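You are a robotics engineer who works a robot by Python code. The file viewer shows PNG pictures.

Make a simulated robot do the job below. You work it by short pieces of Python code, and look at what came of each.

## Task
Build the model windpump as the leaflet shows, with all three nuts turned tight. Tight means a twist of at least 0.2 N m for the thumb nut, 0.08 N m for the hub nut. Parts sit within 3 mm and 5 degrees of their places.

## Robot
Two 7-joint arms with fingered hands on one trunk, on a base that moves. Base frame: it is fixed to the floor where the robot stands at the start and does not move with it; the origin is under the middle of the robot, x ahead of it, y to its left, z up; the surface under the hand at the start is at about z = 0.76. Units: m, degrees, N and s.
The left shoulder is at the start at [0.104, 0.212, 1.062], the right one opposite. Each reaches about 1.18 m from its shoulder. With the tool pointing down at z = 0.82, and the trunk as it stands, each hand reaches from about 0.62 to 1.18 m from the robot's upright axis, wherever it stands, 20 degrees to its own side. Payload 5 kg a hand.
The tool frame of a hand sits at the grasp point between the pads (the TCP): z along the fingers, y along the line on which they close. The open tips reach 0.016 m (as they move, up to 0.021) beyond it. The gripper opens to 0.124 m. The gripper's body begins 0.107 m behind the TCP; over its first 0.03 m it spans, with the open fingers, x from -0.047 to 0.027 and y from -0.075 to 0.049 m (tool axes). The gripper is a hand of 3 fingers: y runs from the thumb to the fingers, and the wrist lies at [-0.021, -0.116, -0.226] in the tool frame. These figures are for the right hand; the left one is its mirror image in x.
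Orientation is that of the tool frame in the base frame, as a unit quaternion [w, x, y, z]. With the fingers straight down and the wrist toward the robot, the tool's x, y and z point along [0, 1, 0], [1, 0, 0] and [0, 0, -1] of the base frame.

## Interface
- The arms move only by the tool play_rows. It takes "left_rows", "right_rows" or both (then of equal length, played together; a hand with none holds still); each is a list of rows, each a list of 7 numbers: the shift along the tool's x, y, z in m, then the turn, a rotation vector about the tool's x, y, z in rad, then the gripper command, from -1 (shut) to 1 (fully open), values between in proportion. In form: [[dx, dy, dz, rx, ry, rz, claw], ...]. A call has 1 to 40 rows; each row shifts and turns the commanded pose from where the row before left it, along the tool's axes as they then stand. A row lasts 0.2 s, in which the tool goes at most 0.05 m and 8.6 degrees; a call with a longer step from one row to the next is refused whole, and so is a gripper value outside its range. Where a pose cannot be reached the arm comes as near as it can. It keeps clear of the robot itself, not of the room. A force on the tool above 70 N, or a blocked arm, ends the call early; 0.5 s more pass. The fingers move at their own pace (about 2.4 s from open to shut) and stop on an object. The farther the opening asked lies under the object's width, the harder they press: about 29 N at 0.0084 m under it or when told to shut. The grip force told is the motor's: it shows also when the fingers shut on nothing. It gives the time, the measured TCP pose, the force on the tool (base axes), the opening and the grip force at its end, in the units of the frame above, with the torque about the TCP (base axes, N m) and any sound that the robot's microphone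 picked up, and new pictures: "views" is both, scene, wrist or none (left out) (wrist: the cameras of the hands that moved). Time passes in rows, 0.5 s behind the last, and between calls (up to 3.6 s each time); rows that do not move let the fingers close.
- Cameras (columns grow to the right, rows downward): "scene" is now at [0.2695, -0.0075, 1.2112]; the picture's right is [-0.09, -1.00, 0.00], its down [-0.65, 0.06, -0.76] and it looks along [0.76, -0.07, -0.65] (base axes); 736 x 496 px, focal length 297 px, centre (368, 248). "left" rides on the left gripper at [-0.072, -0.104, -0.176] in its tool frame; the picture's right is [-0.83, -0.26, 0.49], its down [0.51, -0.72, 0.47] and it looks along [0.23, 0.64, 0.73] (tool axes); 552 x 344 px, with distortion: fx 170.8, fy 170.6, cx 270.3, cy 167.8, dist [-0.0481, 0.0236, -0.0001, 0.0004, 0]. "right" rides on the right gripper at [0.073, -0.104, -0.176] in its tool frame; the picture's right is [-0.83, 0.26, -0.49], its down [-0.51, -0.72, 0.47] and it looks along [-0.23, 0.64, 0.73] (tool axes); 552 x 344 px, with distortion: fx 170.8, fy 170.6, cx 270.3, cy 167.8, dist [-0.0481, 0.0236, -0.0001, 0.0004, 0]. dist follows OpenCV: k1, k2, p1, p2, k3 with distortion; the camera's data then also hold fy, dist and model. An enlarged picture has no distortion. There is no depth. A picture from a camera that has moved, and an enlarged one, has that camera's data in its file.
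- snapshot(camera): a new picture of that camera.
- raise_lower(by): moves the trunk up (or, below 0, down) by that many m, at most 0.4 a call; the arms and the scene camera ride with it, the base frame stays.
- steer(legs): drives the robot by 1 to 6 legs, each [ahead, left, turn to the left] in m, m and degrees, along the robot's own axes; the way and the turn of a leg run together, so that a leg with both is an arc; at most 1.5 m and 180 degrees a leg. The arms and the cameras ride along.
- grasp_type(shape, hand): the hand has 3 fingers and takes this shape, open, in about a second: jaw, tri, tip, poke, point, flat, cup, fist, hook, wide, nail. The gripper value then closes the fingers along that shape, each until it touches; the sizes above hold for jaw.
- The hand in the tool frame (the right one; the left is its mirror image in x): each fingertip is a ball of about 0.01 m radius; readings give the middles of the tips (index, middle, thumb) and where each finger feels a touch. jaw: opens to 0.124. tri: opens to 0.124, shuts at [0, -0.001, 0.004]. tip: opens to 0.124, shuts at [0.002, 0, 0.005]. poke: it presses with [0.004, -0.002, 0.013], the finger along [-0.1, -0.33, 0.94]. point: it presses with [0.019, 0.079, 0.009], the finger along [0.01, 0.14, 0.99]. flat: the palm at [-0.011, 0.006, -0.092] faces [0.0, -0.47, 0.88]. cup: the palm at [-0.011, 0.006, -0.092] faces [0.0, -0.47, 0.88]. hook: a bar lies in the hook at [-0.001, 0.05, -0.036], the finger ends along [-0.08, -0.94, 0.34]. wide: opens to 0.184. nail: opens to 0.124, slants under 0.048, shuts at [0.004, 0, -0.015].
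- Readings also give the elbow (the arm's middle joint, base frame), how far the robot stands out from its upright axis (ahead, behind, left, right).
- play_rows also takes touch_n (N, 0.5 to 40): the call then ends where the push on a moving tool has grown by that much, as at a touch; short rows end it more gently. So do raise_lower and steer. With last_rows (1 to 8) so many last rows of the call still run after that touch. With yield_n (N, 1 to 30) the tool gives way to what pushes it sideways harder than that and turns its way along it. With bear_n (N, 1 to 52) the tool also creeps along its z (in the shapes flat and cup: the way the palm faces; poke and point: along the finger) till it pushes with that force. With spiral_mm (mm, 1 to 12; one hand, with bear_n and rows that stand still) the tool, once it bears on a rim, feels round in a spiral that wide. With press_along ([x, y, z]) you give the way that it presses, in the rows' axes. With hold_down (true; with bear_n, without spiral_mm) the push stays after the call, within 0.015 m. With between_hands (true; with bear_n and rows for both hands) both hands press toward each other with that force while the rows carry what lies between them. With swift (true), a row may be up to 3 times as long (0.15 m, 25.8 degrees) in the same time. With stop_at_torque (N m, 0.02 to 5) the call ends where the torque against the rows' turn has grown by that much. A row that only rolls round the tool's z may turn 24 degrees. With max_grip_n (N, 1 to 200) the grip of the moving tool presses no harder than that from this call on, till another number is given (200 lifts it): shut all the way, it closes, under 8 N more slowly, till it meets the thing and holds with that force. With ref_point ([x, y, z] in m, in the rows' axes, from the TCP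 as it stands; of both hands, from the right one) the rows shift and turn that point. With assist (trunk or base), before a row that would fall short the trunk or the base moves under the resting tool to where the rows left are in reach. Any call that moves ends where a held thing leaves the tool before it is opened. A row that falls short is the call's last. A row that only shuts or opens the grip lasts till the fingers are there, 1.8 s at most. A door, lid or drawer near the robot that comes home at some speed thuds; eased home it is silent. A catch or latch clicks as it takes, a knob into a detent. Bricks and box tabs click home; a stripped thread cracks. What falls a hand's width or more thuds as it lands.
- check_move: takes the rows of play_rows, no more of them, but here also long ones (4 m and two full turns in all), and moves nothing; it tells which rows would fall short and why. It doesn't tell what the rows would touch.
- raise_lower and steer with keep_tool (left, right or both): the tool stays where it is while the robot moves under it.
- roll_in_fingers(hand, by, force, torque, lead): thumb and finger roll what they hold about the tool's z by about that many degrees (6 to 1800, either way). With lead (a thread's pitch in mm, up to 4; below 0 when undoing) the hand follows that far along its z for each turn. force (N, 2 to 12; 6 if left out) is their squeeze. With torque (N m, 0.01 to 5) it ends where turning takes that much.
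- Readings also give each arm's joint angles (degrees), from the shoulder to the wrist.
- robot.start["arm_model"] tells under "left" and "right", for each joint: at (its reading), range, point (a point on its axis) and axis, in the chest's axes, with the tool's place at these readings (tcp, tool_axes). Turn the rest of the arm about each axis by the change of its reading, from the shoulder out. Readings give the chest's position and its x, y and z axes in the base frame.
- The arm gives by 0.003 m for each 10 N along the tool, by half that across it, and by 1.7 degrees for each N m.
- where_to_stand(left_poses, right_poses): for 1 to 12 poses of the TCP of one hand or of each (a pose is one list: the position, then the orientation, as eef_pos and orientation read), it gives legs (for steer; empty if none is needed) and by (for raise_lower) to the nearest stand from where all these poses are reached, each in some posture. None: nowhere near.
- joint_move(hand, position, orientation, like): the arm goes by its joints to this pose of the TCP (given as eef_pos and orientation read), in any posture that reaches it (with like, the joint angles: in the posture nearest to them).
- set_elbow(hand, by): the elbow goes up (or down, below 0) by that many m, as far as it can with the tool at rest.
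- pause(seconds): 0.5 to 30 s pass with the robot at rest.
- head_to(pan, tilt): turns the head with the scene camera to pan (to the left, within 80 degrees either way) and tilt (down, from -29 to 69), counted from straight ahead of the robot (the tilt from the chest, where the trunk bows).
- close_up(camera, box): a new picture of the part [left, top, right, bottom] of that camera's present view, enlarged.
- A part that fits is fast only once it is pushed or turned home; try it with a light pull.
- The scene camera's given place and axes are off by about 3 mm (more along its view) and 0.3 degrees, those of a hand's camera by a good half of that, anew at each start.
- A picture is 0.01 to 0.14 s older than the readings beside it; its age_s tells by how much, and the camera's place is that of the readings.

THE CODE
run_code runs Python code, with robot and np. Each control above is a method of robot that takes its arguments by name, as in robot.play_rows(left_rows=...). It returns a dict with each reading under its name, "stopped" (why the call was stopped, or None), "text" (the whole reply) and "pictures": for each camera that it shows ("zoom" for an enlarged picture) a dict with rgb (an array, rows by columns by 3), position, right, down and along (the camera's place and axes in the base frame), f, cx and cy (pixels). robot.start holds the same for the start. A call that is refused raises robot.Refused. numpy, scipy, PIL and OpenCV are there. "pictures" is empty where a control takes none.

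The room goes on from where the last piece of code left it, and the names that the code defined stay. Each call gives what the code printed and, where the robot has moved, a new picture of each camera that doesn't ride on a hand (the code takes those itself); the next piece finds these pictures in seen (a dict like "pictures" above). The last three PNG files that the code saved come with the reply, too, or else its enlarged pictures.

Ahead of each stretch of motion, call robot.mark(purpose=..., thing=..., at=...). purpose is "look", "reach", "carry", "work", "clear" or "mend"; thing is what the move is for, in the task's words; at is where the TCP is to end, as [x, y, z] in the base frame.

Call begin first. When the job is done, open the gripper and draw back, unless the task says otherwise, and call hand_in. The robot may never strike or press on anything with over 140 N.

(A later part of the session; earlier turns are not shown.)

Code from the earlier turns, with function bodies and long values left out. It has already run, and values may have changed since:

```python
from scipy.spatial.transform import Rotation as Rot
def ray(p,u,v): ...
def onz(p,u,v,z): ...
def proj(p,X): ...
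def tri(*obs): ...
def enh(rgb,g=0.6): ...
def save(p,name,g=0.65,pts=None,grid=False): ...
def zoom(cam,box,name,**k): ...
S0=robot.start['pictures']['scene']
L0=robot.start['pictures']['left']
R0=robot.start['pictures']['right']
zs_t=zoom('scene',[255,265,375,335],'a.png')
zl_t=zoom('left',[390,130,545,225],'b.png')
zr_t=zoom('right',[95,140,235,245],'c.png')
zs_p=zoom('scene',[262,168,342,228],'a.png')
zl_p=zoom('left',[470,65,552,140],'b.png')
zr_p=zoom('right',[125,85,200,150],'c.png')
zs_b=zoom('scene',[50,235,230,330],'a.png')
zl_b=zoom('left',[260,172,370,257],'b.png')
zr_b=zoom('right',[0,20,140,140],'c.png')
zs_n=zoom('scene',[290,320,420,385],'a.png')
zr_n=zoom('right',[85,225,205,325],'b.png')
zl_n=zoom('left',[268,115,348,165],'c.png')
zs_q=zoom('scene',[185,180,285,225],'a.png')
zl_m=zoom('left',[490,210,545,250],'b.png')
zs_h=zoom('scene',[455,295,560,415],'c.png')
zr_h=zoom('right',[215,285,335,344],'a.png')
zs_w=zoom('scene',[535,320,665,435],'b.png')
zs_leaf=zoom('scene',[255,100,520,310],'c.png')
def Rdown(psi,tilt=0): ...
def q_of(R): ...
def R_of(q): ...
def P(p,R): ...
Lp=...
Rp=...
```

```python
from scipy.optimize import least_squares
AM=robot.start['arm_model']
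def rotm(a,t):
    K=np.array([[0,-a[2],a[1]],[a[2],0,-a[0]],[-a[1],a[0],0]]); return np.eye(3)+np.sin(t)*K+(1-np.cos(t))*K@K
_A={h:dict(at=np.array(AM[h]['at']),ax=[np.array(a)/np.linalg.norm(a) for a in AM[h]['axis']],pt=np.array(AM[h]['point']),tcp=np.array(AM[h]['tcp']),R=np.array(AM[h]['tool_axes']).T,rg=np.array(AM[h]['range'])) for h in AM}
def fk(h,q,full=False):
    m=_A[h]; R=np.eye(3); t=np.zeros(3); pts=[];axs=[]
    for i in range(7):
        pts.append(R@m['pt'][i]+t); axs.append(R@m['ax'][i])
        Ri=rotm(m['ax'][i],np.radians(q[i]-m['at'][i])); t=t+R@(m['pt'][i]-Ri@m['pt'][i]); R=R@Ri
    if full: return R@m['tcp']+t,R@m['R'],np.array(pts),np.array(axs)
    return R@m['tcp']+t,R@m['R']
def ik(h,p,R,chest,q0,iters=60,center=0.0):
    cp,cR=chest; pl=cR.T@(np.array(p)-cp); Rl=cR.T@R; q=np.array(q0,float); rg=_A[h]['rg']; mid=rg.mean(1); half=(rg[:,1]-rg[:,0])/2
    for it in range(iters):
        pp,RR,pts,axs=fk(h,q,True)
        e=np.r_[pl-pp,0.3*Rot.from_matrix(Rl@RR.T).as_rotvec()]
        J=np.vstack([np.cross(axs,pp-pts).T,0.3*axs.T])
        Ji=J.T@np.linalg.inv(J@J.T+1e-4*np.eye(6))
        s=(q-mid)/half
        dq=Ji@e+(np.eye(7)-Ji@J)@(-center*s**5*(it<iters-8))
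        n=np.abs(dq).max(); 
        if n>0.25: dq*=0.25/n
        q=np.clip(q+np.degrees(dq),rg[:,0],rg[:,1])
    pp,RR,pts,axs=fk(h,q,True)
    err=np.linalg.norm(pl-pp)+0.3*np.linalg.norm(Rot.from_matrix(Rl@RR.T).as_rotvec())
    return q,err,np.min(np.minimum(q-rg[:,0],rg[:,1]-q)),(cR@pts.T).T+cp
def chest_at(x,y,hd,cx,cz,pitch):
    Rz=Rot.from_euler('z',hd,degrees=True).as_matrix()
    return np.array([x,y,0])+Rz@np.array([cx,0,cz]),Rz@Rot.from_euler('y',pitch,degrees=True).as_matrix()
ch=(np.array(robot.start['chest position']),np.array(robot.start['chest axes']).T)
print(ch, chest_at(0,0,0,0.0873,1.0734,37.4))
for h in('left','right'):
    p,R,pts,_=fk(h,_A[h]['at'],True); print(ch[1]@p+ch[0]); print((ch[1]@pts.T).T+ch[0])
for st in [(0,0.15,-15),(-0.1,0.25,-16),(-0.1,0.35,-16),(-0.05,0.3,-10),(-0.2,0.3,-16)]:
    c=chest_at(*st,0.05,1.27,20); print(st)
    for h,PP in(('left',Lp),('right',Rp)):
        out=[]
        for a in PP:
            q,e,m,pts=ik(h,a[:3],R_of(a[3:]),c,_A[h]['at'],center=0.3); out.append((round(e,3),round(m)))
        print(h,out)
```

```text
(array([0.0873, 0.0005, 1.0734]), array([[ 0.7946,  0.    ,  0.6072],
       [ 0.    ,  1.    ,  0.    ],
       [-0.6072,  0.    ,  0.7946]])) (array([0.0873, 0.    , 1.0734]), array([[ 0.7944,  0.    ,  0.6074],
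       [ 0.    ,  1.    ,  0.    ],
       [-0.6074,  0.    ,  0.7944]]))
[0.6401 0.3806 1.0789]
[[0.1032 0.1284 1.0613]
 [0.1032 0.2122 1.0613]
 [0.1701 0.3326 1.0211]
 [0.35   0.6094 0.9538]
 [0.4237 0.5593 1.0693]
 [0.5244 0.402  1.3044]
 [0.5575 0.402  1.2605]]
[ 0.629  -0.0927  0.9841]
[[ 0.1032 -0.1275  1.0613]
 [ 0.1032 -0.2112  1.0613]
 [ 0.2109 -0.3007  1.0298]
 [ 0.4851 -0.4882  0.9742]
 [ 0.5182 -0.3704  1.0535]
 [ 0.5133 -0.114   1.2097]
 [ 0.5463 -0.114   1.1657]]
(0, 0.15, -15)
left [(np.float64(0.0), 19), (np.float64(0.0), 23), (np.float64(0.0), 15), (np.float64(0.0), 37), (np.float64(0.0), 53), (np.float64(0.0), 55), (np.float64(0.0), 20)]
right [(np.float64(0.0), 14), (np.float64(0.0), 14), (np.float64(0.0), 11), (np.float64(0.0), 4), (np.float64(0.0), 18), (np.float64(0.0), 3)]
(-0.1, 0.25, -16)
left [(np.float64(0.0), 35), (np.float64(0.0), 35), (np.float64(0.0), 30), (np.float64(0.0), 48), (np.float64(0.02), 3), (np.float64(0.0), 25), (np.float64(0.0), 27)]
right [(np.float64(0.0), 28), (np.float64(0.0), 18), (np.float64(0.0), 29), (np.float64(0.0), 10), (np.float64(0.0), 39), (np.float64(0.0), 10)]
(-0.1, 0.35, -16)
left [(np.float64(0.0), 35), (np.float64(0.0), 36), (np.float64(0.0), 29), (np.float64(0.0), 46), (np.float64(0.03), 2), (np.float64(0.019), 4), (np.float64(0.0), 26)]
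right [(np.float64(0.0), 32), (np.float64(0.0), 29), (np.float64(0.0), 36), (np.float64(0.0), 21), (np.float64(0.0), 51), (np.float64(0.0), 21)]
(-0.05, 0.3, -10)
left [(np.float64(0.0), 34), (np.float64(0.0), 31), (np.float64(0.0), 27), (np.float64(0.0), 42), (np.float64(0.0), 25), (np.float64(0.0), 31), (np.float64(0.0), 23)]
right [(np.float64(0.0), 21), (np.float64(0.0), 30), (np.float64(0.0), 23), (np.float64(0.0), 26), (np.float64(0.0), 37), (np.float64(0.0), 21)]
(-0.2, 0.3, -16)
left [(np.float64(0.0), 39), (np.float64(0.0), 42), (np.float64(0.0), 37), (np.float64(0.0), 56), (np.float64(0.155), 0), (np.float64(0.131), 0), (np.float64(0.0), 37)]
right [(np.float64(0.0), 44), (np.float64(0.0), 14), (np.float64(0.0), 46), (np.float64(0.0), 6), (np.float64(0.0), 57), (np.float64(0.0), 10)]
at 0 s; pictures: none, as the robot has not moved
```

```python
def show(r,keys=None):
    print(r['text'])
robot.mark(purpose='reach',thing='tower',at=[0.63,-0.093,1.18])
r=robot.raise_lower(by=0.2); show(r); ST=r
S1=robot.snapshot(camera='scene')['pictures']['scene']
R1=robot.snapshot(camera='right')['pictures']['right']; save(R1,'b.png')
L1=robot.snapshot(camera='left')['pictures']['left']; save(L1,'c.png')
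```

```text
t: 3.0
left_eef_pos: [0.6427, 0.3803, 1.2786]
left_orientation: [-0.001, 0.707, 0.707, -0.001]
left_force: [-1.2, -0.2, -0.2]
left_torque: [0.01, 0.06, 0.01]
left_opening: 0.1238
left_grasp_force: 0.1
left_shape: jaw
left_fingertips: [[-0.0087, 0.0713, 0.0037], [0.0162, 0.0715, 0.0045], [0.0, -0.0716, 0.0013]]
left_joint angles: [89.3, 56.1, -18.3, 115.1, 66.4, -112.6, 33.6]
left_elbow: [0.3325, 0.6039, 1.1594]
right_eef_pos: [0.6308, -0.0942, 1.1822]
right_orientation: [-0.001, 0.707, 0.707, -0.001]
right_force: [-0.1, 0.5, -0.7]
right_torque: [0.01, 0.01, -0.01]
right_opening: 0.1239
right_grasp_force: 0.1
right_shape: jaw
right_fingertips: [[0.0093, 0.0713, 0.0037], [-0.0155, 0.0721, 0.0048], [-0.0004, -0.073, 0.0014]]
right_joint angles: [98.1, 36.2, -46.7, 126.0, 56.1, -115.1, 65.3]
right_elbow: [0.4564, -0.4738, 1.1561]
trunk travel left (down, up): [-0.45, 0.113]
robot x, y, heading: [-0.0004, 0.0006, 0.2]
stands out: [0.738, 0.26, 0.7, 0.566]
chest position: [0.0525, -0.0011, 1.2631]
chest axes: [[0.8991, -0.0001, -0.4377], [0.0, 1.0, -0.0001], [0.4377, 0.0001, 0.8991]]
head pan, tilt: [-5.1, 40.6]
at 3 s; pictures: scene, b.png, c.png
```

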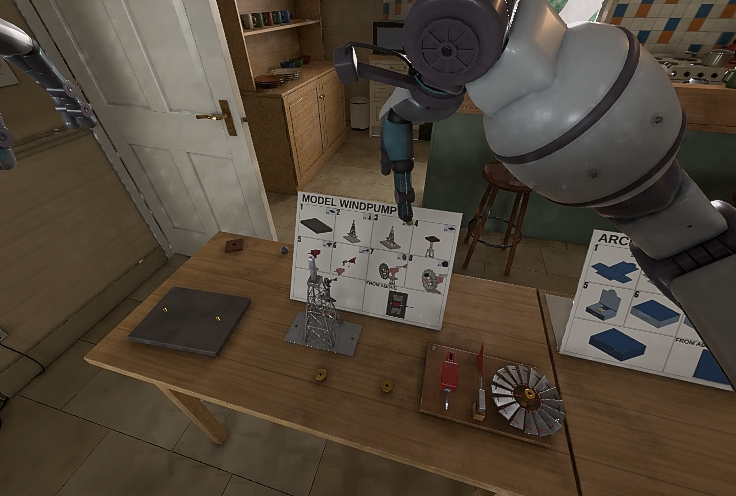

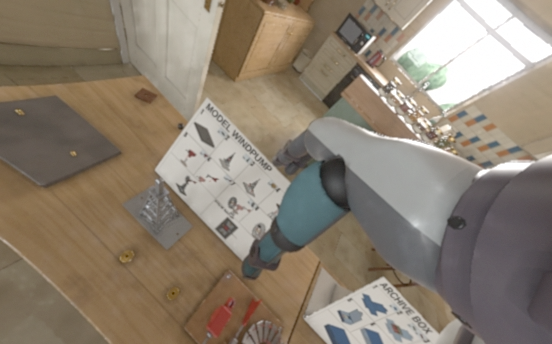

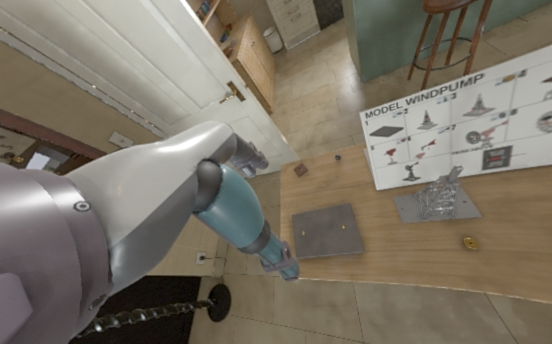

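```python
zoom('scene',[365,210,460,300],'a.png')
zs1_h=zoom('scene',[425,335,555,430],'b.png')
zr1_h=zoom('right',[190,280,290,344],'c.png')
```

```text
at 3 s; pictures: a.png, b.png, c.png
```

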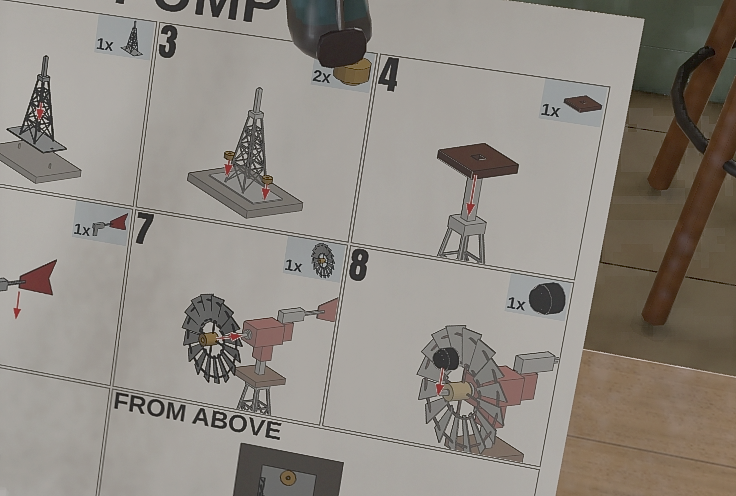

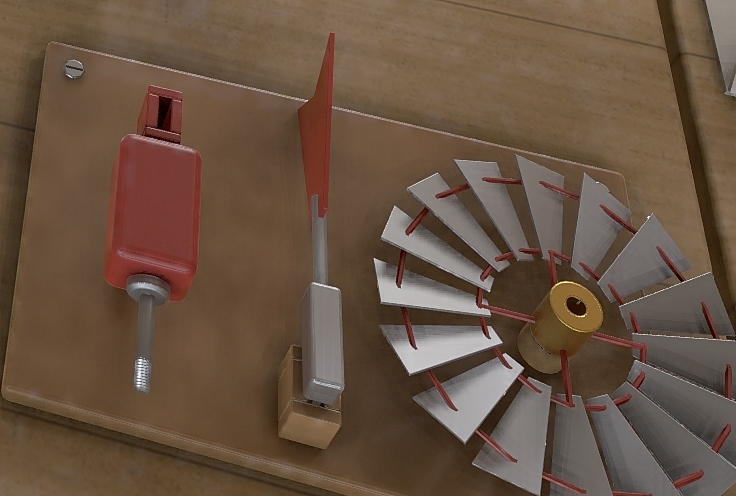

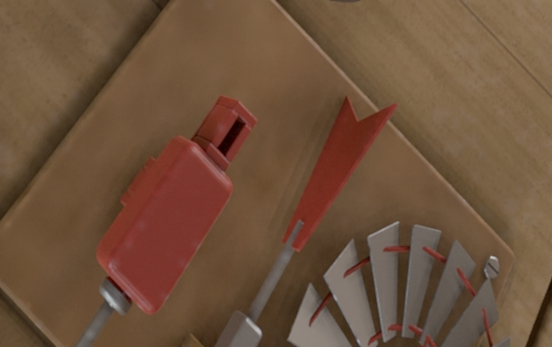

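```python
robot.mark(purpose='reach',thing='tower',at=[0.555,0.10,1.18])
r=robot.steer(legs=[[-0.07,0.295,-10.0]]); show(r); ST=r
S2=r['pictures']['scene']
R2=robot.snapshot(camera='right')['pictures']['right']; save(R2,'b.png')
L2=robot.snapshot(camera='left')['pictures']['left']; save(L2,'c.png')
```

```text
t: 6.4
left_eef_pos: [0.6528, 0.566, 1.2793]
left_orientation: [-0.001, 0.764, 0.645, 0.0]
left_force: [-0.3, -1.4, 0.6]
left_torque: [0.01, 0.0, 0.03]
left_opening: 0.1238
left_grasp_force: 0.0
left_shape: jaw
left_fingertips: [[-0.0087, 0.0713, 0.0037], [0.0162, 0.0715, 0.0045], [0.0, -0.0716, 0.0013]]
left_joint angles: [89.4, 56.1, -18.3, 115.1, 66.4, -112.7, 33.6]
left_elbow: [0.3841, 0.8382, 1.1595]
right_eef_pos: [0.5622, 0.1001, 1.1836]
right_orientation: [-0.001, 0.764, 0.645, -0.001]
right_force: [-1.3, 0.5, -0.2]
right_torque: [0.02, -0.02, -0.03]
right_opening: 0.1239
right_grasp_force: 0.1
right_shape: jaw
right_fingertips: [[0.0093, 0.0713, 0.0037], [-0.0155, 0.0721, 0.0048], [-0.0004, -0.073, 0.0014]]
right_joint angles: [98.2, 36.2, -46.7, 126.0, 56.1, -115.1, 65.3]
right_elbow: [0.3289, -0.2414, 1.153]
trunk travel left (down, up): [-0.448, 0.116]
robot x, y, heading: [-0.0458, 0.3007, -9.6]
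stands out: [0.737, 0.26, 0.699, 0.567]
chest position: [0.006, 0.2919, 1.2626]
chest axes: [[0.8867, -0.1508, -0.4371], [0.168, 0.9858, 0.0007], [0.4308, -0.074, 0.8994]]
head pan, tilt: [-5.1, 40.6]
at 6 s; pictures: scene, b.png, c.png
```

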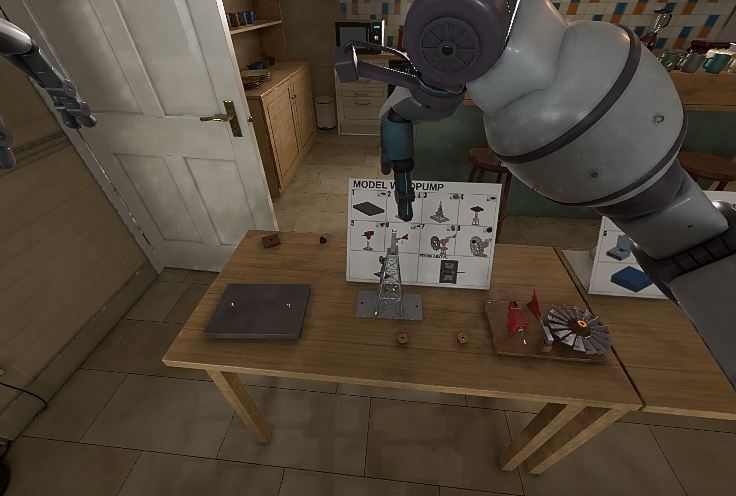

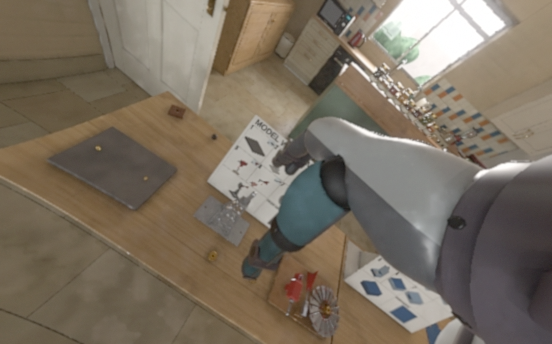

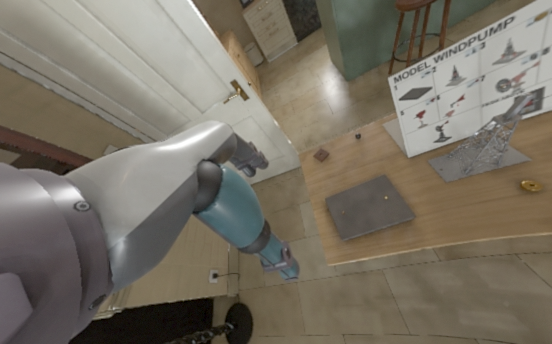

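```python
zs2_t=zoom('scene',[335,222,460,325],'a.png')
zs2_b=zoom('scene',[198,270,322,350],'b.png')
zs2_h=zoom('scene',[492,283,618,368],'c.png')
```

```text
at 6 s; pictures: a.png, b.png, c.png
```

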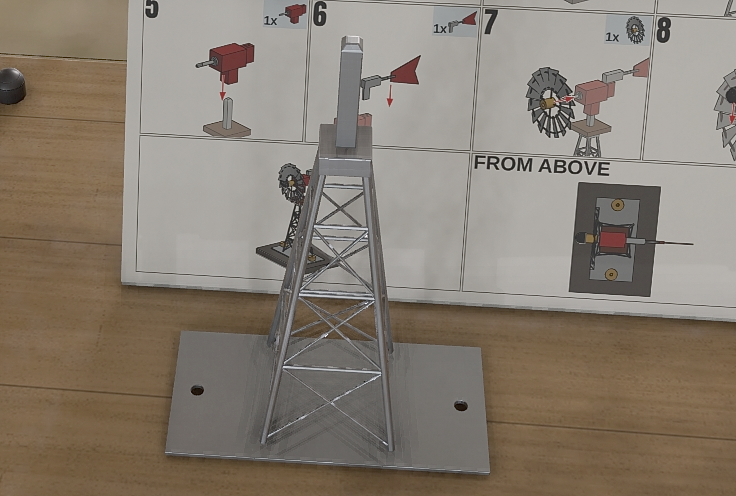

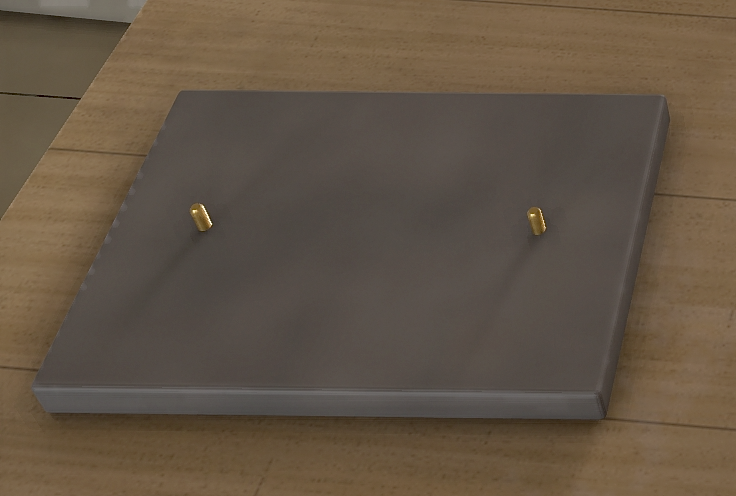

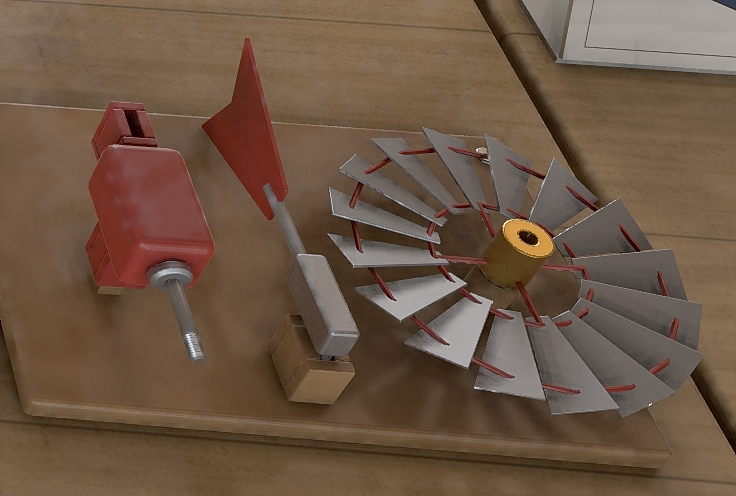

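```python
zr2_t=zoom('right',[180,178,272,268],'a.png')
zr2_b=zoom('right',[45,120,185,212],'b.png')
zl2_b=zoom('left',[318,168,428,244],'c.png')
```

```text
at 6 s; pictures: a.png, b.png, c.png
```

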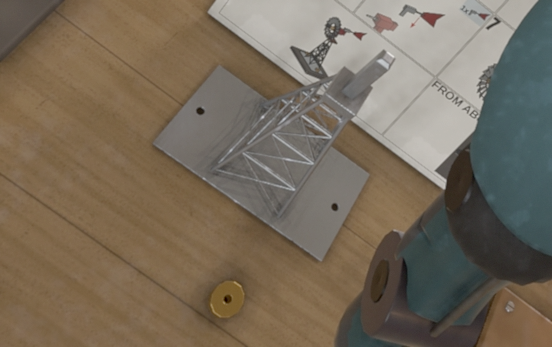

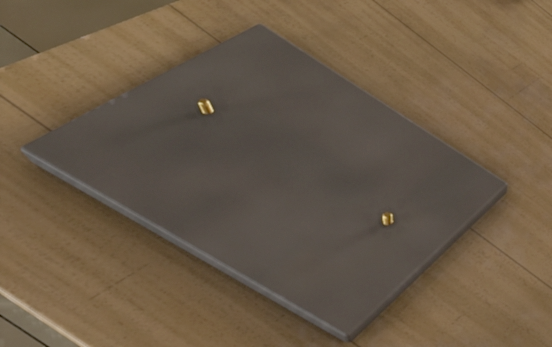

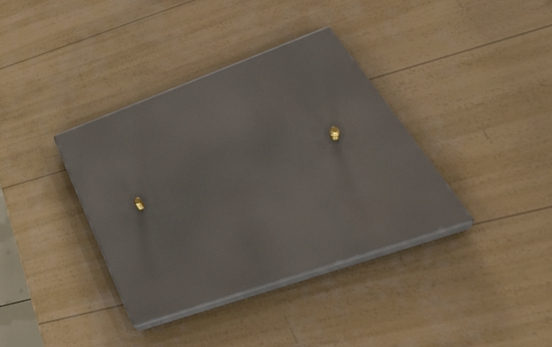

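```python
OBS=[]
def ob(cam,p,**pts):
    for k,uv in pts.items(): OBS.append((cam,{a:b for a,b in p.items() if a!='rgb'},k,np.array(uv,float)))
ob('scene',zs_t,hL=(137,180),hR=(582,268),tNL=(30,278),tNR=(584,395),tFR=(661,172),tFL=(162,79))
ob('left',zl_t,hL=(88,204),hR=(413,152),tNL=(91,270),tNR=(512,219),tFL=(39,152))
ob('right',zr_t,hL=(176,86),hR=(344,255),tNL=(79,108),tNR=(294,324),tFR=(413,222))
ob('scene',zs_p,top=(272,53),cNL=(235,391),cNR=(361,409),cFR=(417,335))
ob('left',zl_p,top=(338,86),cNL=(192,298),cNR=(313,268))
ob('right',zr_p,top=(272,52),cNL=(178,243),cNR=(255,319),cFR=(354,279))
ob('scene',zs_b,sRt=(505,220),sRb=(516,241),sLt=(231,181),sLb=(246,200),bFR=(693,140),bNR=(478,398),bFL=(305,88),bNL=(16,319))
ob('left',zl_b,sRt=(337,154),sRb=(340,162),sLt=(131,195),sLb=(139,201),bFR=(375,37),bNR=(449,287),bFL=(88,110))
ob('right',zr_b,sRt=(146,208),sRb=(158,224),bFR=(358,235),bFL=(108,9),pH=(467,69),p2=(482,95),p3=(422,64),p4=(453,45),top=(521,213))
ob('scene',zs_n,n1=(90,211),n2=(603,291)); ob('right',zr_n,n1=(152,77),n2=(396,272)); ob('left',zl_m,n1=(304,163))
ob('scene',zs_q,pH=(167,238),p1=(251,193),p2=(236,266),p3=(77,287),p4=(101,211))
ob('left',zl_n,pH=(99,222),p1=(117,169),p2=(162,221),p3=(88,280),p4=(45,228))
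ob('scene',zs2_t,hL=(197,390),hR=(461,406),tNL=(165,453),tNR=(490,470),tFR=(481,348),tFL=(181,332),top=(351,39),cNL=(319,156),cNR=(372,160),cFR=(371,126))
ob('scene',zs2_b,sLt=(197,207),sLb=(205,227),sRt=(534,210),sRb=(538,231),bFL=(181,91),bFR=(665,97),bNR=(599,393),bNL=(33,388))
ob('right',zr2_t,hL=(200,111),hR=(334,207),tNL=(153,143),tNR=(321,260),tFR=(369,174),tFL=(218,65),top=(388,56),n1=(227,299))
ob('right',zr2_b,sLt=(202,102),sLb=(209,111),sRt=(386,214),sRb=(389,222),bFL=(259,24),bFR=(507,185),bNR=(346,336),bNL=(21,149))
ob('left',zl2_b,sLt=(138,199),sLb=(141,207),sRt=(335,128),sRb=(335,137),bFL=(54,137),bFR=(329,27),bNR=(473,221),bNL=(136,326))
ob('scene',zs_h,screw=(161,77),vt=(450,24),vn=(428,92),vb=(403,117),shtip=(280,388),slot=(279,97))
ob('scene',zs1_h,screw=(74,69),vt=(332,33),vn=(315,97),vb=(299,108),shtip=(142,388),slot=(165,110),hub=(577,306))
ob('scene',zs2_h,vt=(247,39),vn=(232,101),vb=(202,124),shtip=(199,358),slot=(134,123),hub=(528,237))
ob('scene',zs_w,hub=(374,208))
ob('right',zr_h,vt=(434,153),vn=(380,172),vb=(350,138),slot=(255,202))
ob('right',zr1_h,vt=(396,104),vn=(358,121),vb=(347,96),slot=(232,134))
ob('right',zr2_t,screw=(510,306))
CAL={c:np.zeros(6) for c in('scene','left','right')}
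def corr(p,d):
    R=np.stack([p['right'],p['down'],p['along']],1); U,_,Vt=np.linalg.svd(R); R=U@Vt
    q=dict(p); q['position']=np.array(p['position'])+R@d[:3]; R2=R@Rot.from_rotvec(d[3:]).as_matrix()
    q['right'],q['down'],q['along']=R2.T; return q
def BA(shot=(0.0004,0.0006),verbose=True):
    global PT,SH
    names=sorted({o[2] for o in OBS}); names=[n for n in names if sum(o[2]==n for o in OBS)>1]
    obs=[o for o in OBS if o[2] in names]
    key=lambda o:(o[0],)+tuple(np.round(o[1]['position'],4))
    shots=sorted({key(o) for o in obs}); cams=['scene','left','right']
    X0=[tri(*[(o[1],*o[3]) for o in obs if o[2]==n])[0] for n in names]
    sg={'scene':np.r_[0.002,0.002,0.004,[0.004]*3],'left':np.r_[0.0012,0.0012,0.002,[0.0022]*3]}; sg['right']=sg['left']
    ss=np.r_[[shot[0]]*3,[shot[1]]*3]
    si=[shots.index(key(o)) for o in obs]; ni=[names.index(o[2]) for o in obs]; ci=[cams.index(o[0]) for o in obs]
    Rs=[];
    for o in obs:
        R=np.stack([o[1]['right'],o[1]['down'],o[1]['along']],1); U,_,Vt=np.linalg.svd(R); Rs.append(U@Vt)
    Rs=np.array(Rs); Ps=np.array([o[1]['position'] for o in obs]); F=np.array([o[1]['f'] for o in obs])
    nrm=[]
    for o in obs:
        _,d=ray(o[1],*o[3]); c=np.stack([o[1]['right'],o[1]['down'],o[1]['along']],1); c=np.linalg.solve(c,d); nrm.append(c[:2]/c[2])
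    nrm=np.array(nrm)
    def f(x):
        C=x[:18].reshape(3,6); S=x[18:18+6*len(shots)].reshape(-1,6); X=x[18+6*len(shots):].reshape(-1,3)
        d=C[ci]+S[si]
        c=np.einsum('nji,nj->ni',Rs,X[ni]-Ps)-d[:,:3]
        c=Rot.from_rotvec(-d[:,3:]).apply(c)
        e=(c[:,:2]/c[:,2:]-nrm)*F[:,None]/1.0
        return np.r_[e.ravel(),np.concatenate([C[i]/sg[cams[i]] for i in range(3)]),(S/ss).ravel()]
    s=least_squares(f,np.r_[np.zeros(18+6*len(shots)),np.ravel(X0)],loss='soft_l1',f_scale=2.0,x_scale=0.001)
    x=s.x
    for i,c in enumerate(cams): CAL[c]=x[6*i:6*i+6]
    SH=dict(zip(shots,x[18:18+6*len(shots)].reshape(-1,6)))
    PT=dict(zip(names,x[18+6*len(shots):].reshape(-1,3)))
    e=s.fun[:2*len(obs)].reshape(-1,2)
    if verbose:
        print('rms px',np.sqrt((e**2).mean()))
        sd=np.sqrt(np.diag(np.linalg.inv(s.jac.T@s.jac)))
        for i,c in enumerate(cams): print(c,CAL[c][:3]*1000,np.degrees(CAL[c][3:]),'sd',sd[6*i:6*i+3]*1000)
        for o,ee in zip(obs,e):
            if np.abs(ee).max()>3: print('big',o[0],o[2],ee)
BA()
for k,v in PT.items(): print(k,v)
for k,v in SH.items(): print(k,v[:3]*1000,np.degrees(v[3:]))
```

```text
rms px 0.6457666337456351
scene [ 1.3962  0.8731 -4.4028] [ 0.0265 -0.1511 -0.1355] sd [1.1268 1.1079 1.5796]
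left [ 0.0511 -1.4841 -0.9688] [ 0.0556  0.1591 -0.0422] sd [0.949  1.0652 1.3583]
right [-1.471  -0.0376  0.8072] [-0.0919 -0.1479  0.0483] sd [1.0552 0.8913 1.3893]
bFL [0.8343 0.5008 0.7796]
bFR [0.7702 0.2713 0.7798]
bNL [0.6731 0.5451 0.7787]
bNR [0.6099 0.3162 0.7791]
cFR [0.6635 0.0507 0.959 ]
cNL [0.6481 0.0826 0.9587]
cNR [0.6398 0.0591 0.9592]
hL [0.6799 0.1385 0.7622]
hR [ 0.6305 -0.0056  0.7624]
hub [ 0.4432 -0.3529  0.8142]
n1 [0.5387 0.0697 0.7744]
n2 [ 0.5013 -0.0744  0.7744]
p1 [1.0574 0.3579 0.7678]
p2 [1.0031 0.3483 0.7674]
p3 [0.9924 0.402  0.768 ]
p4 [1.0493 0.413  0.767 ]
pH [1.0288 0.382  0.766 ]
sLb [0.7424 0.4818 0.7804]
sLt [0.7426 0.4816 0.7942]
sRb [0.7019 0.3355 0.7804]
sRt [0.702  0.3348 0.7948]
screw [ 0.5809 -0.1986  0.7735]
shtip [ 0.4233 -0.1747  0.8284]
slot [ 0.5207 -0.2105  0.8405]
tFL [0.7273 0.1368 0.7611]
tFR [ 0.6683 -0.0332  0.7624]
tNL [0.6424 0.166  0.7614]
tNR [ 0.5837 -0.0041  0.7627]
top [0.6561 0.0669 1.0212]
vb [ 0.5523 -0.2943  0.774 ]
vn [ 0.5427 -0.2906  0.8035]
vt [ 0.5541 -0.2951  0.8323]
('left', np.float64(0.5369), np.float64(0.309), np.float64(1.2553)) [ 0.0069 -0.0736 -0.1139] [-0.0022  0.013  -0.0004]
('left', np.float64(0.5373), np.float64(0.513), np.float64(1.4564)) [-0.0012 -0.0672  0.0755] [ 0.0063 -0.0027 -0.0027]
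('right', np.float64(0.4721), np.float64(0.1901), np.float64(1.3605)) [ 0.039   0.0466 -0.0996] [ 0.0036 -0.001  -0.0082]
('right', np.float64(0.527), np.float64(-0.0211), np.float64(1.1615)) [-0.2221 -0.3119  0.3628] [ 0.0129 -0.0094  0.0171]
('right', np.float64(0.529), np.float64(-0.0211), np.float64(1.3594)) [ 0.0357  0.2514 -0.2065] [-0.0241  0.0008 -0.0049]
('scene', np.float64(0.1661), np.float64(0.2559), np.float64(1.4182)) [ 0.0091  0.1718 -0.0329] [-0.0051 -0.0092  0.0012]
('scene', np.float64(0.2153), np.float64(-0.0074), np.float64(1.418)) [-0.1052 -0.0479  0.0463] [ 0.0075 -0.0106 -0.0025]
('scene', np.float64(0.2695), np.float64(-0.0075), np.float64(1.2112)) [ 0.1505 -0.0866 -0.0521] [-0.0017  0.0169 -0.0016]
at 6 s; pictures: none, as the robot has not moved
```

```python
from scipy.spatial.transform import Slerp
def pose(h,st=None):
    st=st or ST; return np.array(st[h+'_eef_pos'],float),R_of(st[h+'_orientation'])
GR={'left':1.0,'right':1.0}
def g_of(w): return float(np.clip(2*w/0.124-1,-1,1))
def traj(p0,R0,g0,wps,v=0.04,w=7.0,acc=0.012,blend=0.05,n=None,vend=None):
    """wps: list of (pos,R or None,grip or None). returns list of (p,R,g) per row"""
    Ps=[np.array(p0,float)];Rs=[R0];Gs=[g0]
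    for a in wps:
        Ps.append(np.array(a[0],float) if a[0] is not None else Ps[-1]); Rs.append(a[1] if len(a)>1 and a[1] is not None else Rs[-1]); Gs.append(a[2] if len(a)>2 and a[2] is not None else Gs[-1])
    m=len(Ps)-1
    L=[max(np.linalg.norm(Ps[i+1]-Ps[i]),np.degrees(Rot.from_matrix(Rs[i].T@Rs[i+1]).magnitude())*v/w,1e-6) for i in range(m)]
    S=np.r_[0,np.cumsum(L)]; sl=Slerp(S,Rot.from_matrix(np.array(Rs))); Ps=np.array(Ps)
    lin=lambda s:np.array([np.interp(s,S,Ps[:,k]) for k in range(3)])
    def pos(s):
        for i in range(1,m):
            b=min(blend,L[i-1]*0.5,L[i]*0.5)
            if abs(s-S[i])<b:
                t=(s-S[i]+b)/(2*b); return (1-t)**2*lin(S[i]-b)+2*t*(1-t)*Ps[i]+t*t*lin(S[i]+b)
        return lin(s)
    T=S[-1]
    def prof(N):
        k=np.arange(N); return np.minimum(v,np.minimum((k+0.6)*acc,(N-k-0.6)*acc*0.8))
    N=1
    while prof(N).sum()<T: N+=1
    if n is not None: N=max(N,n)
    d=prof(N); ss=np.clip(np.cumsum(d)/d.sum()*T,0,T)
    return [(pos(s),sl(s).as_matrix(),float(np.interp(s,S,Gs))) for s in ss]
def rows_of(p0,R0,tr):
    rows=[];p,R=p0,R0
    for q,Q,g in tr:
        rows.append([float(a) for a in np.r_[R.T@(q-p),Rot.from_matrix(R.T@Q).as_rotvec(),g]]); p,R=q,Q
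    return rows
def brief(r,hands=('left','right')):
    print('t',r.get('t'),'stopped:',r['stopped'])
    known=('left_','right_','t:','trunk travel','robot x','stands out','chest ','head pan')
    for l in r['text'].split('\n'):
        if not l.startswith(known): print('  >',l)
    for h in hands:
        p,R=pose(h,r); print(h,p,'yhead',round(np.degrees(np.arctan2(R[1,1],R[0,1])),2),'z',R[:,2],'F',r[h+'_force'],'T',r[h+'_torque'],'open',r[h+'_opening'],'gf',r[h+'_grasp_force'],'q',r[h+'_joint angles'])
        for k in r:
            if k.startswith(h) and k not in [h+'_'+s for s in('eef_pos','orientation','force','torque','opening','grasp_force','joint angles','elbow','shape')]: print('   ',k,r[k])
def mk(h,wps,**k):
    p,R=pose(h); return rows_of(p,R,traj(p,R,GR[h],wps,**k))
def play(left=None,right=None,quiet=False,**k):
    global ST
    a={}
    if left is not None: a['left_rows']=left
    if right is not None: a['right_rows']=right
    if left is not None and right is not None:
        N=max(len(left),len(right))
        for kk in a: a[kk]=a[kk]+[[0,0,0,0,0,0,a[kk][-1][6]]]*(N-len(a[kk]))
    r=robot.play_rows(**a,**k); ST=r
    hs=[h for h in('left','right') if h+'_rows' in a]
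    for h in hs: GR[h]=a[h+'_rows'][-1][6]
    if not quiet: brief(r,hs)
    return r
def chk(left=None,right=None):
    a={}
    if left is not None: a['left_rows']=left
    if right is not None: a['right_rows']=right
    print(robot.check_move(**a)['text'])
def cz(cam,X,half,name,g=0.65,pts=None):
    """close-up centred on a base-frame point; returns the corrected picture"""
    p=robot.snapshot(camera=cam)['pictures'][cam]; u,v=proj(corr(p,CAL[cam]),X); H,W=p['rgb'].shape[:2]
    hw=half; hh=half*H/W
    u=np.clip(u,hw,W-hw); v=np.clip(v,hh,H-hh)
    z=robot.close_up(camera=cam,box=[float(u-hw),float(v-hh),float(u+hw),float(v+hh)])['pictures']['zoom']
    z['cam']=cam
    save(corr(z,CAL[cam]),name,g=g,pts=pts); return z
def C(z): return corr(z,CAL[z['cam']])
TW=np.array([0.6554,0.0666]); BC=np.array([0.7222,0.4085]); PSI=-15.5
rows=mk('right',[([TW[0],TW[1],1.07],Rdown(-18.9),g_of(0.06)),([TW[0],TW[1],0.96],None,None)])
print(len(rows)); chk(right=rows)
```

```text
11
every row is in reach
right fingertips at the last pose, as now bent (base frame): [[0.725, 0.054, 0.957], [0.718, 0.03, 0.956], [0.587, 0.092, 0.959]]
at 6 s; pictures: scene
```

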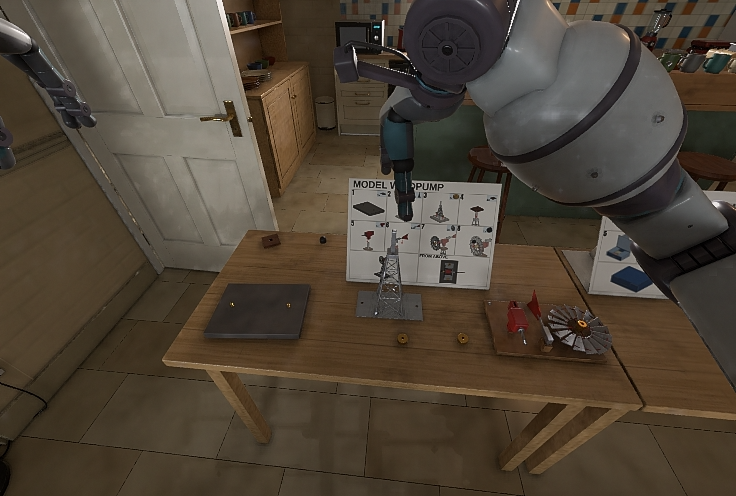

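```python
robot.mark(purpose='reach',thing='tower',at=[0.655,0.067,0.98])
ST=robot.grasp_type(shape='tip',hand='right'); brief(ST,['right'])
r=play(right=mk('right',[([TW[0],TW[1],1.05],Rdown(-18.9),g_of(0.05))],v=0.03,n=9))
z1=cz('right',[0.655,0.067,1.02],70,'a.png',pts=[PT['top'],PT['cNL'],PT['cNR'],PT['cFR']])
z2=cz('scene',[0.655,0.067,1.04],62,'b.png',pts=[PT['top'],PT['cNL'],PT['cNR'],PT['cFR']])
z3=cz('left',[0.655,0.067,1.04],50,'c.png',pts=[PT['top'],PT['cNL'],PT['cNR'],PT['cFR']])
```

```text
t 7.3 stopped: None
right [0.5611 0.1033 1.1845] yhead -9.66 z [-0.0028  0.0002 -1.    ] F [0.2, 0.0, 0.1] T [0.01, -0.01, 0.01] open 0.116 gf 0.0 q [98.2, 36.2, -46.7, 126.0, 56.1, -115.2, 65.3]
    right_fingertips [[-0.0007, 0.072, 0.0031], [-0.0145, -0.0043, -0.0508], [-0.0004, -0.073, 0.0014]]
t 9.6 stopped: None
  > right joints allow a turn about the tool's z of: [100.0, -230.0]
right [0.6543 0.0648 1.0504] yhead -18.71 z [ 0.0012 -0.0016 -1.    ] F [0.1, 0.1, -0.1] T [-0.01, -0.01, 0.01] open 0.0453 gf 0.1 q [96.6, 40.9, -64.0, 115.6, 45.6, -98.0, 70.6]
    right_fingertips [[0.0013, 0.0306, 0.0046], [-0.0127, -0.0041, -0.0581], [-0.0003, -0.033, 0.0034]]
    right joints allow a turn about the tool's z of [100.0, -230.0]
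at 10 s; pictures: scene, a.png, b.png, c.png
```

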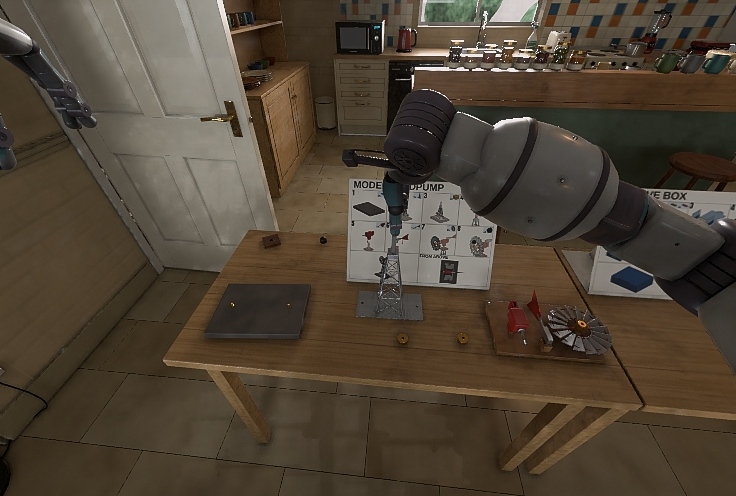

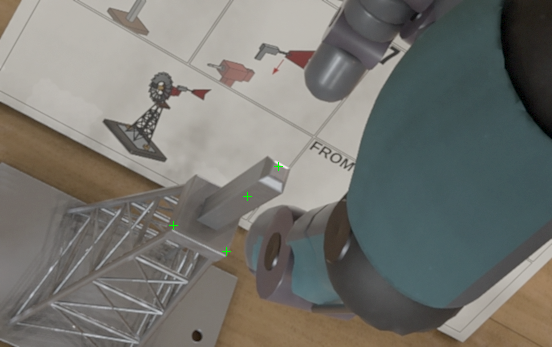

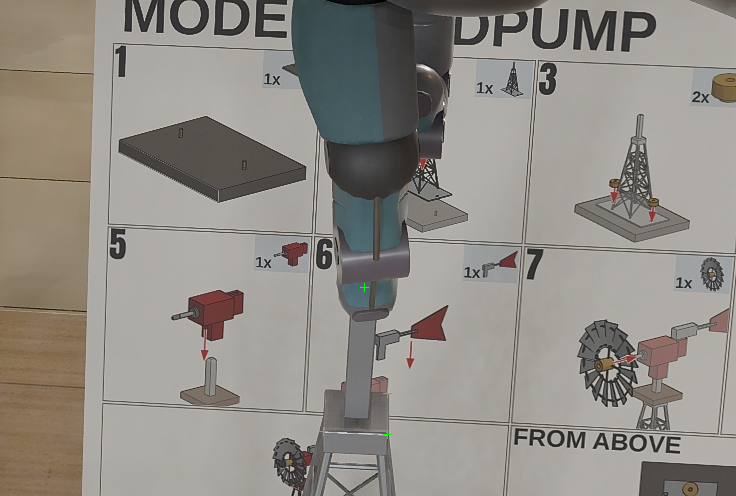

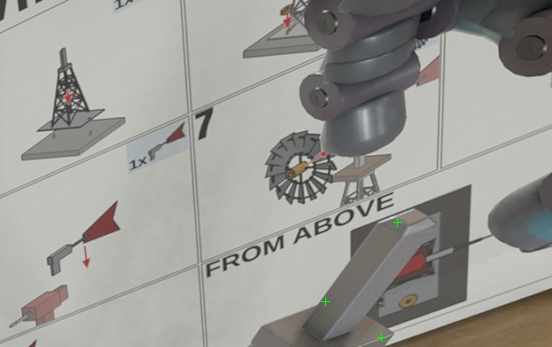

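```python
Rg=Rdown(-18.9); tgt=np.array([0.6558,0.0667,0.988])-Rg@np.array([0.0008,-0.0008,0])
r=play(right=mk('right',[(tgt,Rg,g_of(0.034))],v=0.02,acc=0.008))
print(tgt)
z1=cz('right',[0.655,0.067,0.99],60,'a.png',pts=[PT['top'],PT['cNL'],PT['cNR'],PT['cFR']])
z3=cz('left',[0.655,0.067,0.99],46,'c.png',pts=[PT['top'],PT['cNL'],PT['cNR'],PT['cFR']])
```

```text
t 11.3 stopped: None
  > right joints allow a turn about the tool's z of: [100.0, -240.0]
right [0.6585 0.0659 0.9891] yhead -19.12 z [-0.0005 -0.0028 -1.    ] F [0.2, -0.3, 0.4] T [0.04, -0.03, 0.0] open 0.0332 gf 0.1 q [92.4, 41.3, -66.6, 115.0, 40.9, -94.1, 72.2]
    right_fingertips [[0.001, 0.0254, 0.0048], [-0.0127, -0.0041, -0.0581], [-0.0002, -0.0261, 0.0027]]
    right_touch [None, [-0.0057, 0.0014, -0.0323], None]
    right joints allow a turn about the tool's z of [100.0, -240.0]
[0.6563 0.0657 0.988 ]
at 11 s; pictures: scene, a.png, c.png
```

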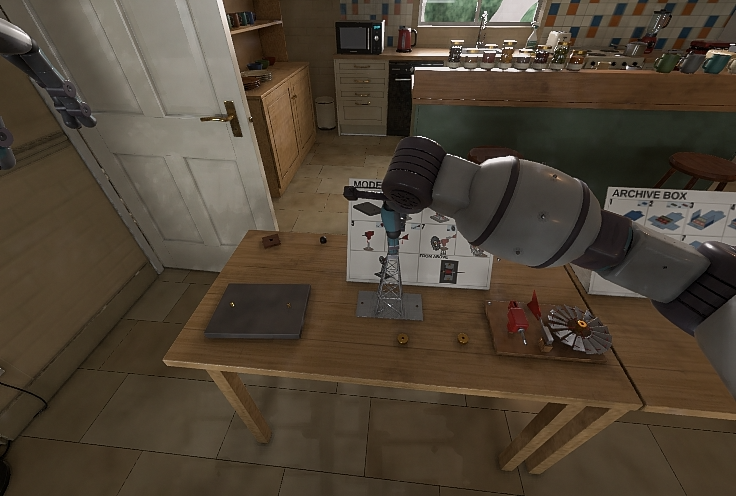

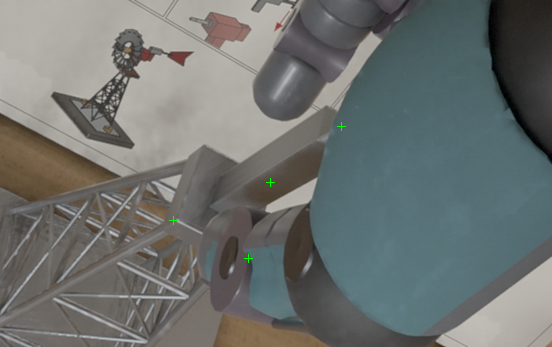

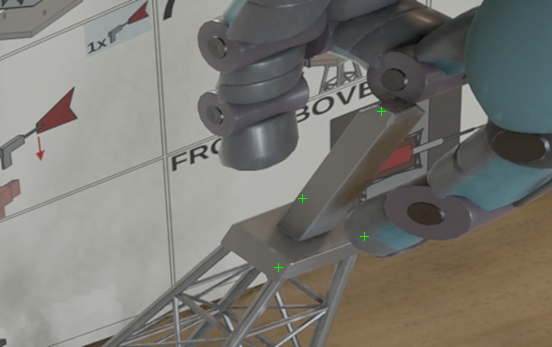

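```python
pts=[PT[k] for k in('top','cNL','cNR','cFR','hL','hR','tNL','tNR','tFL','tFR')]
z1=cz('scene',[0.655,0.067,0.86],70,'a.png',pts=pts)
z3=cz('left',[0.655,0.067,0.88],90,'c.png',pts=pts)
z2=cz('right',[0.655,0.067,0.80],70,'b.png',pts=pts)
```

```text
at 11 s; pictures: a.png, c.png, b.png
```

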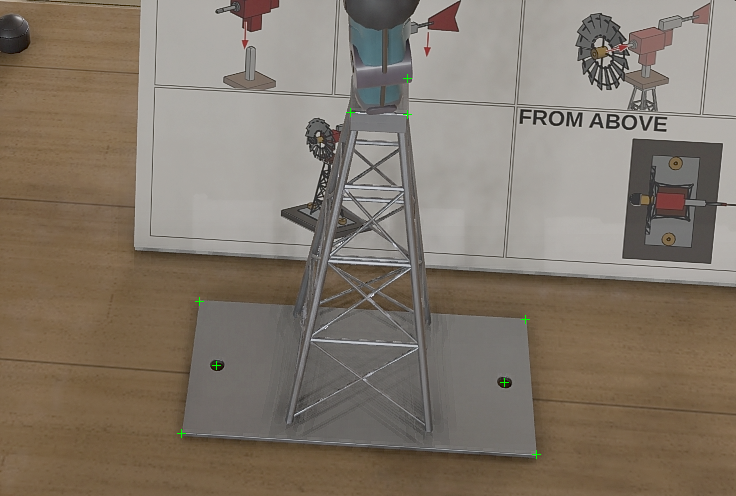

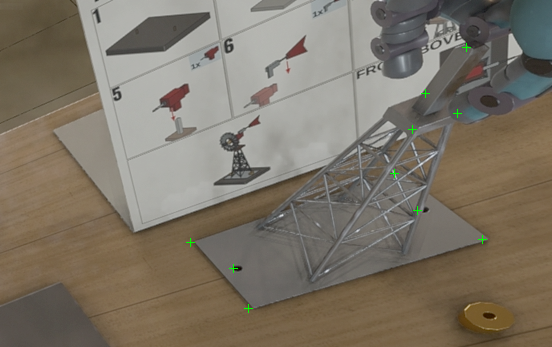

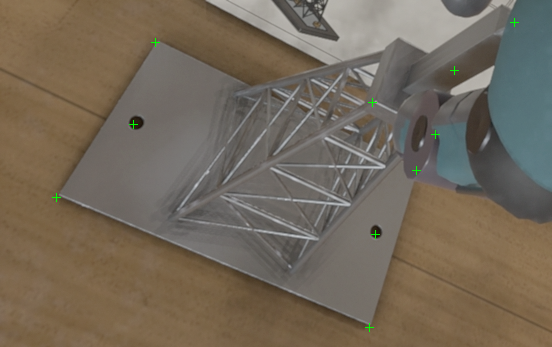

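```python
print(ST['text'])
for p in (L2,z3): print(p['position'],p['right'],p['down'],p['along'])
for p in (S2,z1): print(p['position'],p['right'],p['down'],p['along'])
p,R=pose('right'); print(R.T@(z2['position']-p), R.T@z2['right'],R.T@z2['down'],R.T@z2['along'])
p,R=pose('right',robot.start); print(R.T@(R0['position']-p), R.T@R0['right'],R.T@R0['down'],R.T@R0['along'])
p,R=pose('left'); print(R.T@(z3['position']-p), R.T@z3['right'],R.T@z3['down'],R.T@z3['along'])
p,R=pose('left',robot.start); print(R.T@(L0['position']-p), R.T@L0['right'],R.T@L0['down'],R.T@L0['along'])
r=robot.snapshot(camera='right'); print(r.keys()); print(r['text'])
```

```text
t: 11.3
left_eef_pos: [0.6516, 0.5678, 1.2799]
left_orientation: [-0.001, 0.764, 0.645, 0.0]
left_force: [0.5, 0.4, -0.2]
left_torque: [0.01, 0.01, 0.01]
left_opening: 0.1238
left_grasp_force: 0.0
left_shape: jaw
left_fingertips: [[-0.0087, 0.0713, 0.0037], [0.0162, 0.0715, 0.0045], [0.0, -0.0716, 0.0013]]
left_joint angles: [89.3, 56.1, -18.3, 115.1, 66.4, -112.6, 33.6]
left_elbow: [0.3817, 0.8376, 1.1598]
right_eef_pos: [0.6585, 0.0659, 0.9891]
right_orientation: [0.001, 0.815, 0.58, -0.001]
right_force: [0.2, -0.3, 0.4]
right_torque: [0.04, -0.03, 0.0]
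right_opening: 0.0332
right_grasp_force: 0.1
right_shape: tip
right_fingertips: [[0.001, 0.0254, 0.0048], [-0.0127, -0.0041, -0.0581], [-0.0002, -0.0261, 0.0027]]
right_touch: [-, [-0.0057, 0.0014, -0.0323], -]
right_joint angles: [92.4, 41.3, -66.6, 115.0, 40.9, -94.1, 72.2]
right_elbow: [0.2887, -0.2686, 1.1168]
right joints allow a turn about the tool's z of: [100.0, -240.0]
trunk travel left (down, up): [-0.448, 0.116]
robot x, y, heading: [-0.0459, 0.3011, -9.6]
stands out: [0.791, 0.26, 0.699, 0.591]
chest position: [0.0062, 0.2919, 1.2629]
chest axes: [[0.8871, -0.1511, -0.4362], [0.168, 0.9858, 0.0002], [0.43, -0.0734, 0.8999]]
head pan, tilt: [-5.1, 40.6]
[0.5373 0.513  1.4564] [-0.3983 -0.7732 -0.4934] [-0.6269  0.6221 -0.4689] [ 0.6695  0.1227 -0.7326]
[0.5364 0.5137 1.4563] [-0.3984 -0.7751 -0.4904] [-0.6275  0.6204 -0.4705] [ 0.6688  0.1203 -0.7336]
[0.1661 0.2559 1.4182] [-0.2556 -0.9668 -0.0007] [-0.6294  0.167  -0.7589] [ 0.7338 -0.1936 -0.6512]
[0.1656 0.2571 1.4188] [-0.2556 -0.9668 -0.0002] [-0.6292  0.1665 -0.7592] [ 0.734  -0.194  -0.6509]
[ 0.072  -0.1029 -0.175 ] [-0.8312  0.2609 -0.491 ] [-0.5059 -0.7212  0.4732] [-0.2306  0.6417  0.7315]
[ 0.0724 -0.1029 -0.1776] [-0.8296  0.2628 -0.4928] [-0.5077 -0.7224  0.4694] [-0.2325  0.6395  0.7327]
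[-0.0724 -0.1048 -0.1763] [-0.8316 -0.262   0.4897] [ 0.5058 -0.7219  0.4723] [0.2298 0.6403 0.7329]
[-0.0713 -0.1046 -0.1767] [-0.8303 -0.2615  0.492 ] [ 0.5068 -0.7212  0.4722] [0.2313 0.6416 0.7313]
dict_keys(['stopped', 'text', 'taken', 'pictures'])
taken
at 11 s; pictures: none, as the robot has not moved
```

```python
EST={'right':[np.array([0.6577,0.0659,0.988]),Rdown(-19.0),0.0005**2],'left':[np.array([0.6522,0.5669,1.2796]),pose('left')[1],0.0006**2]}
def meas(h,st=None):
    st=st or ST; return np.array(st[h+'_eef_pos'],float),R_of(st[h+'_orientation'])
def pose(h,st=None):
    if st is not None: return meas(h,st)
    return EST[h][0].copy(),EST[h][1].copy()
def fuse(h,q=0.0):
    p,R,V=EST[h]; V=V+q*q; pm,Rm=meas(h)
    if np.linalg.norm(pm-p)>0.0045 or Rot.from_matrix(R.T@Rm).magnitude()>np.radians(0.9): V=1.0
    K=V/(V+0.0008**2)
    EST[h]=[p+K*(pm-p),R@Rot.from_rotvec(K*Rot.from_matrix(R.T@Rm).as_rotvec()).as_matrix(),V*(1-K)]
def reset(h): EST[h][2]=1.0; fuse(h)
def play(left=None,right=None,quiet=False,**k):
    global ST
    a={}
    if left is not None: a['left_rows']=left
    if right is not None: a['right_rows']=right
    if left is not None and right is not None:
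        N=max(len(left),len(right))
        for kk in a: a[kk]=a[kk]+[[0,0,0,0,0,0,a[kk][-1][6]]]*(N-len(a[kk]))
    r=robot.play_rows(**a,**k); ST=r
    hs=[h for h in('left','right') if h+'_rows' in a]
    for h in('left','right'):
        if h in hs:
            GR[h]=a[h+'_rows'][-1][6]; p,R,V=EST[h]; p0=p.copy()
            for row in a[h+'_rows']:
                p=p+R@np.array(row[:3]); R=R@Rot.from_rotvec(row[3:6]).as_matrix()
            EST[h]=[p,R,V]
            odd=r['stopped'] is not None or any(kk in k for kk in('bear_n','yield_n','spiral_mm','ref_point','assist'))
            fuse(h,1.0 if odd else 0.0002+0.002*np.linalg.norm(p-p0))
        else: fuse(h,0.0001)
    if not quiet:
        brief(r,hs)
        for h in hs: print('  est',h,EST[h][0],'sd',round(EST[h][2]**.5*1000,2))
    return r
def brief(r,hands=('left','right')):
    print('t',r.get('t'),'stopped:',r['stopped'])
    known=('left_','right_','t:','trunk travel','robot x','stands out','chest ','head pan','left joints allow','right joints allow')
    for l in r['text'].split('\n'):
        if not l.startswith(known): print('  >',l)
    for h in hands:
        p,R=meas(h,r); print(h,p,'yhead',round(np.degrees(np.arctan2(R[1,1],R[0,1])),2),'z',R[:,2],'F',r[h+'_force'],'T',r[h+'_torque'],'open',r[h+'_opening'],'gf',r[h+'_grasp_force'],'q',r[h+'_joint angles'])
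        for k in r:
            if k.startswith(h) and k not in [h+'_'+s for s in('eef_pos','orientation','force','torque','opening','grasp_force','joint angles','elbow','shape')]: print('   ',k,r[k])
def still(g,n=1): return [[0,0,0,0,0,0,g] for _ in range(n)]
rows=mk('right',[([0.6564,0.0658,0.995],Rg,g_of(0.022))],v=0.005,acc=0.005)+still(-1,2)
r=play(right=rows)
z3=cz('left',[0.655,0.067,0.99],46,'c.png')
z1=cz('scene',[0.655,0.067,0.86],70,'a.png',pts=pts)
```

```text
t 13.1 stopped: None
right [0.6573 0.0672 0.9954] yhead -19.12 z [-0.0005 -0.0028 -1.    ] F [0.2, 1.3, 2.0] T [-0.02, -0.08, -0.02] open 0.0149 gf 29.4 q [93.6, 41.5, -67.1, 115.3, 41.7, -94.3, 72.6]
    right_mean force [-0.06, 0.11, 0.67]
    right_fingertips [[0.0034, 0.0101, 0.0031], [-0.0129, -0.0038, -0.0687], [-0.0005, -0.0136, 0.0007]]
    right_touch [[0.0028, 0.0051, 0.0021], None, [0.0004, -0.005, 0.0013]]
    right joints allow a turn about the tool's z of [100.0, -240.0]
  est right [0.6567 0.0662 0.9951] sd 0.45
at 13 s; pictures: scene, c.png, a.png
```

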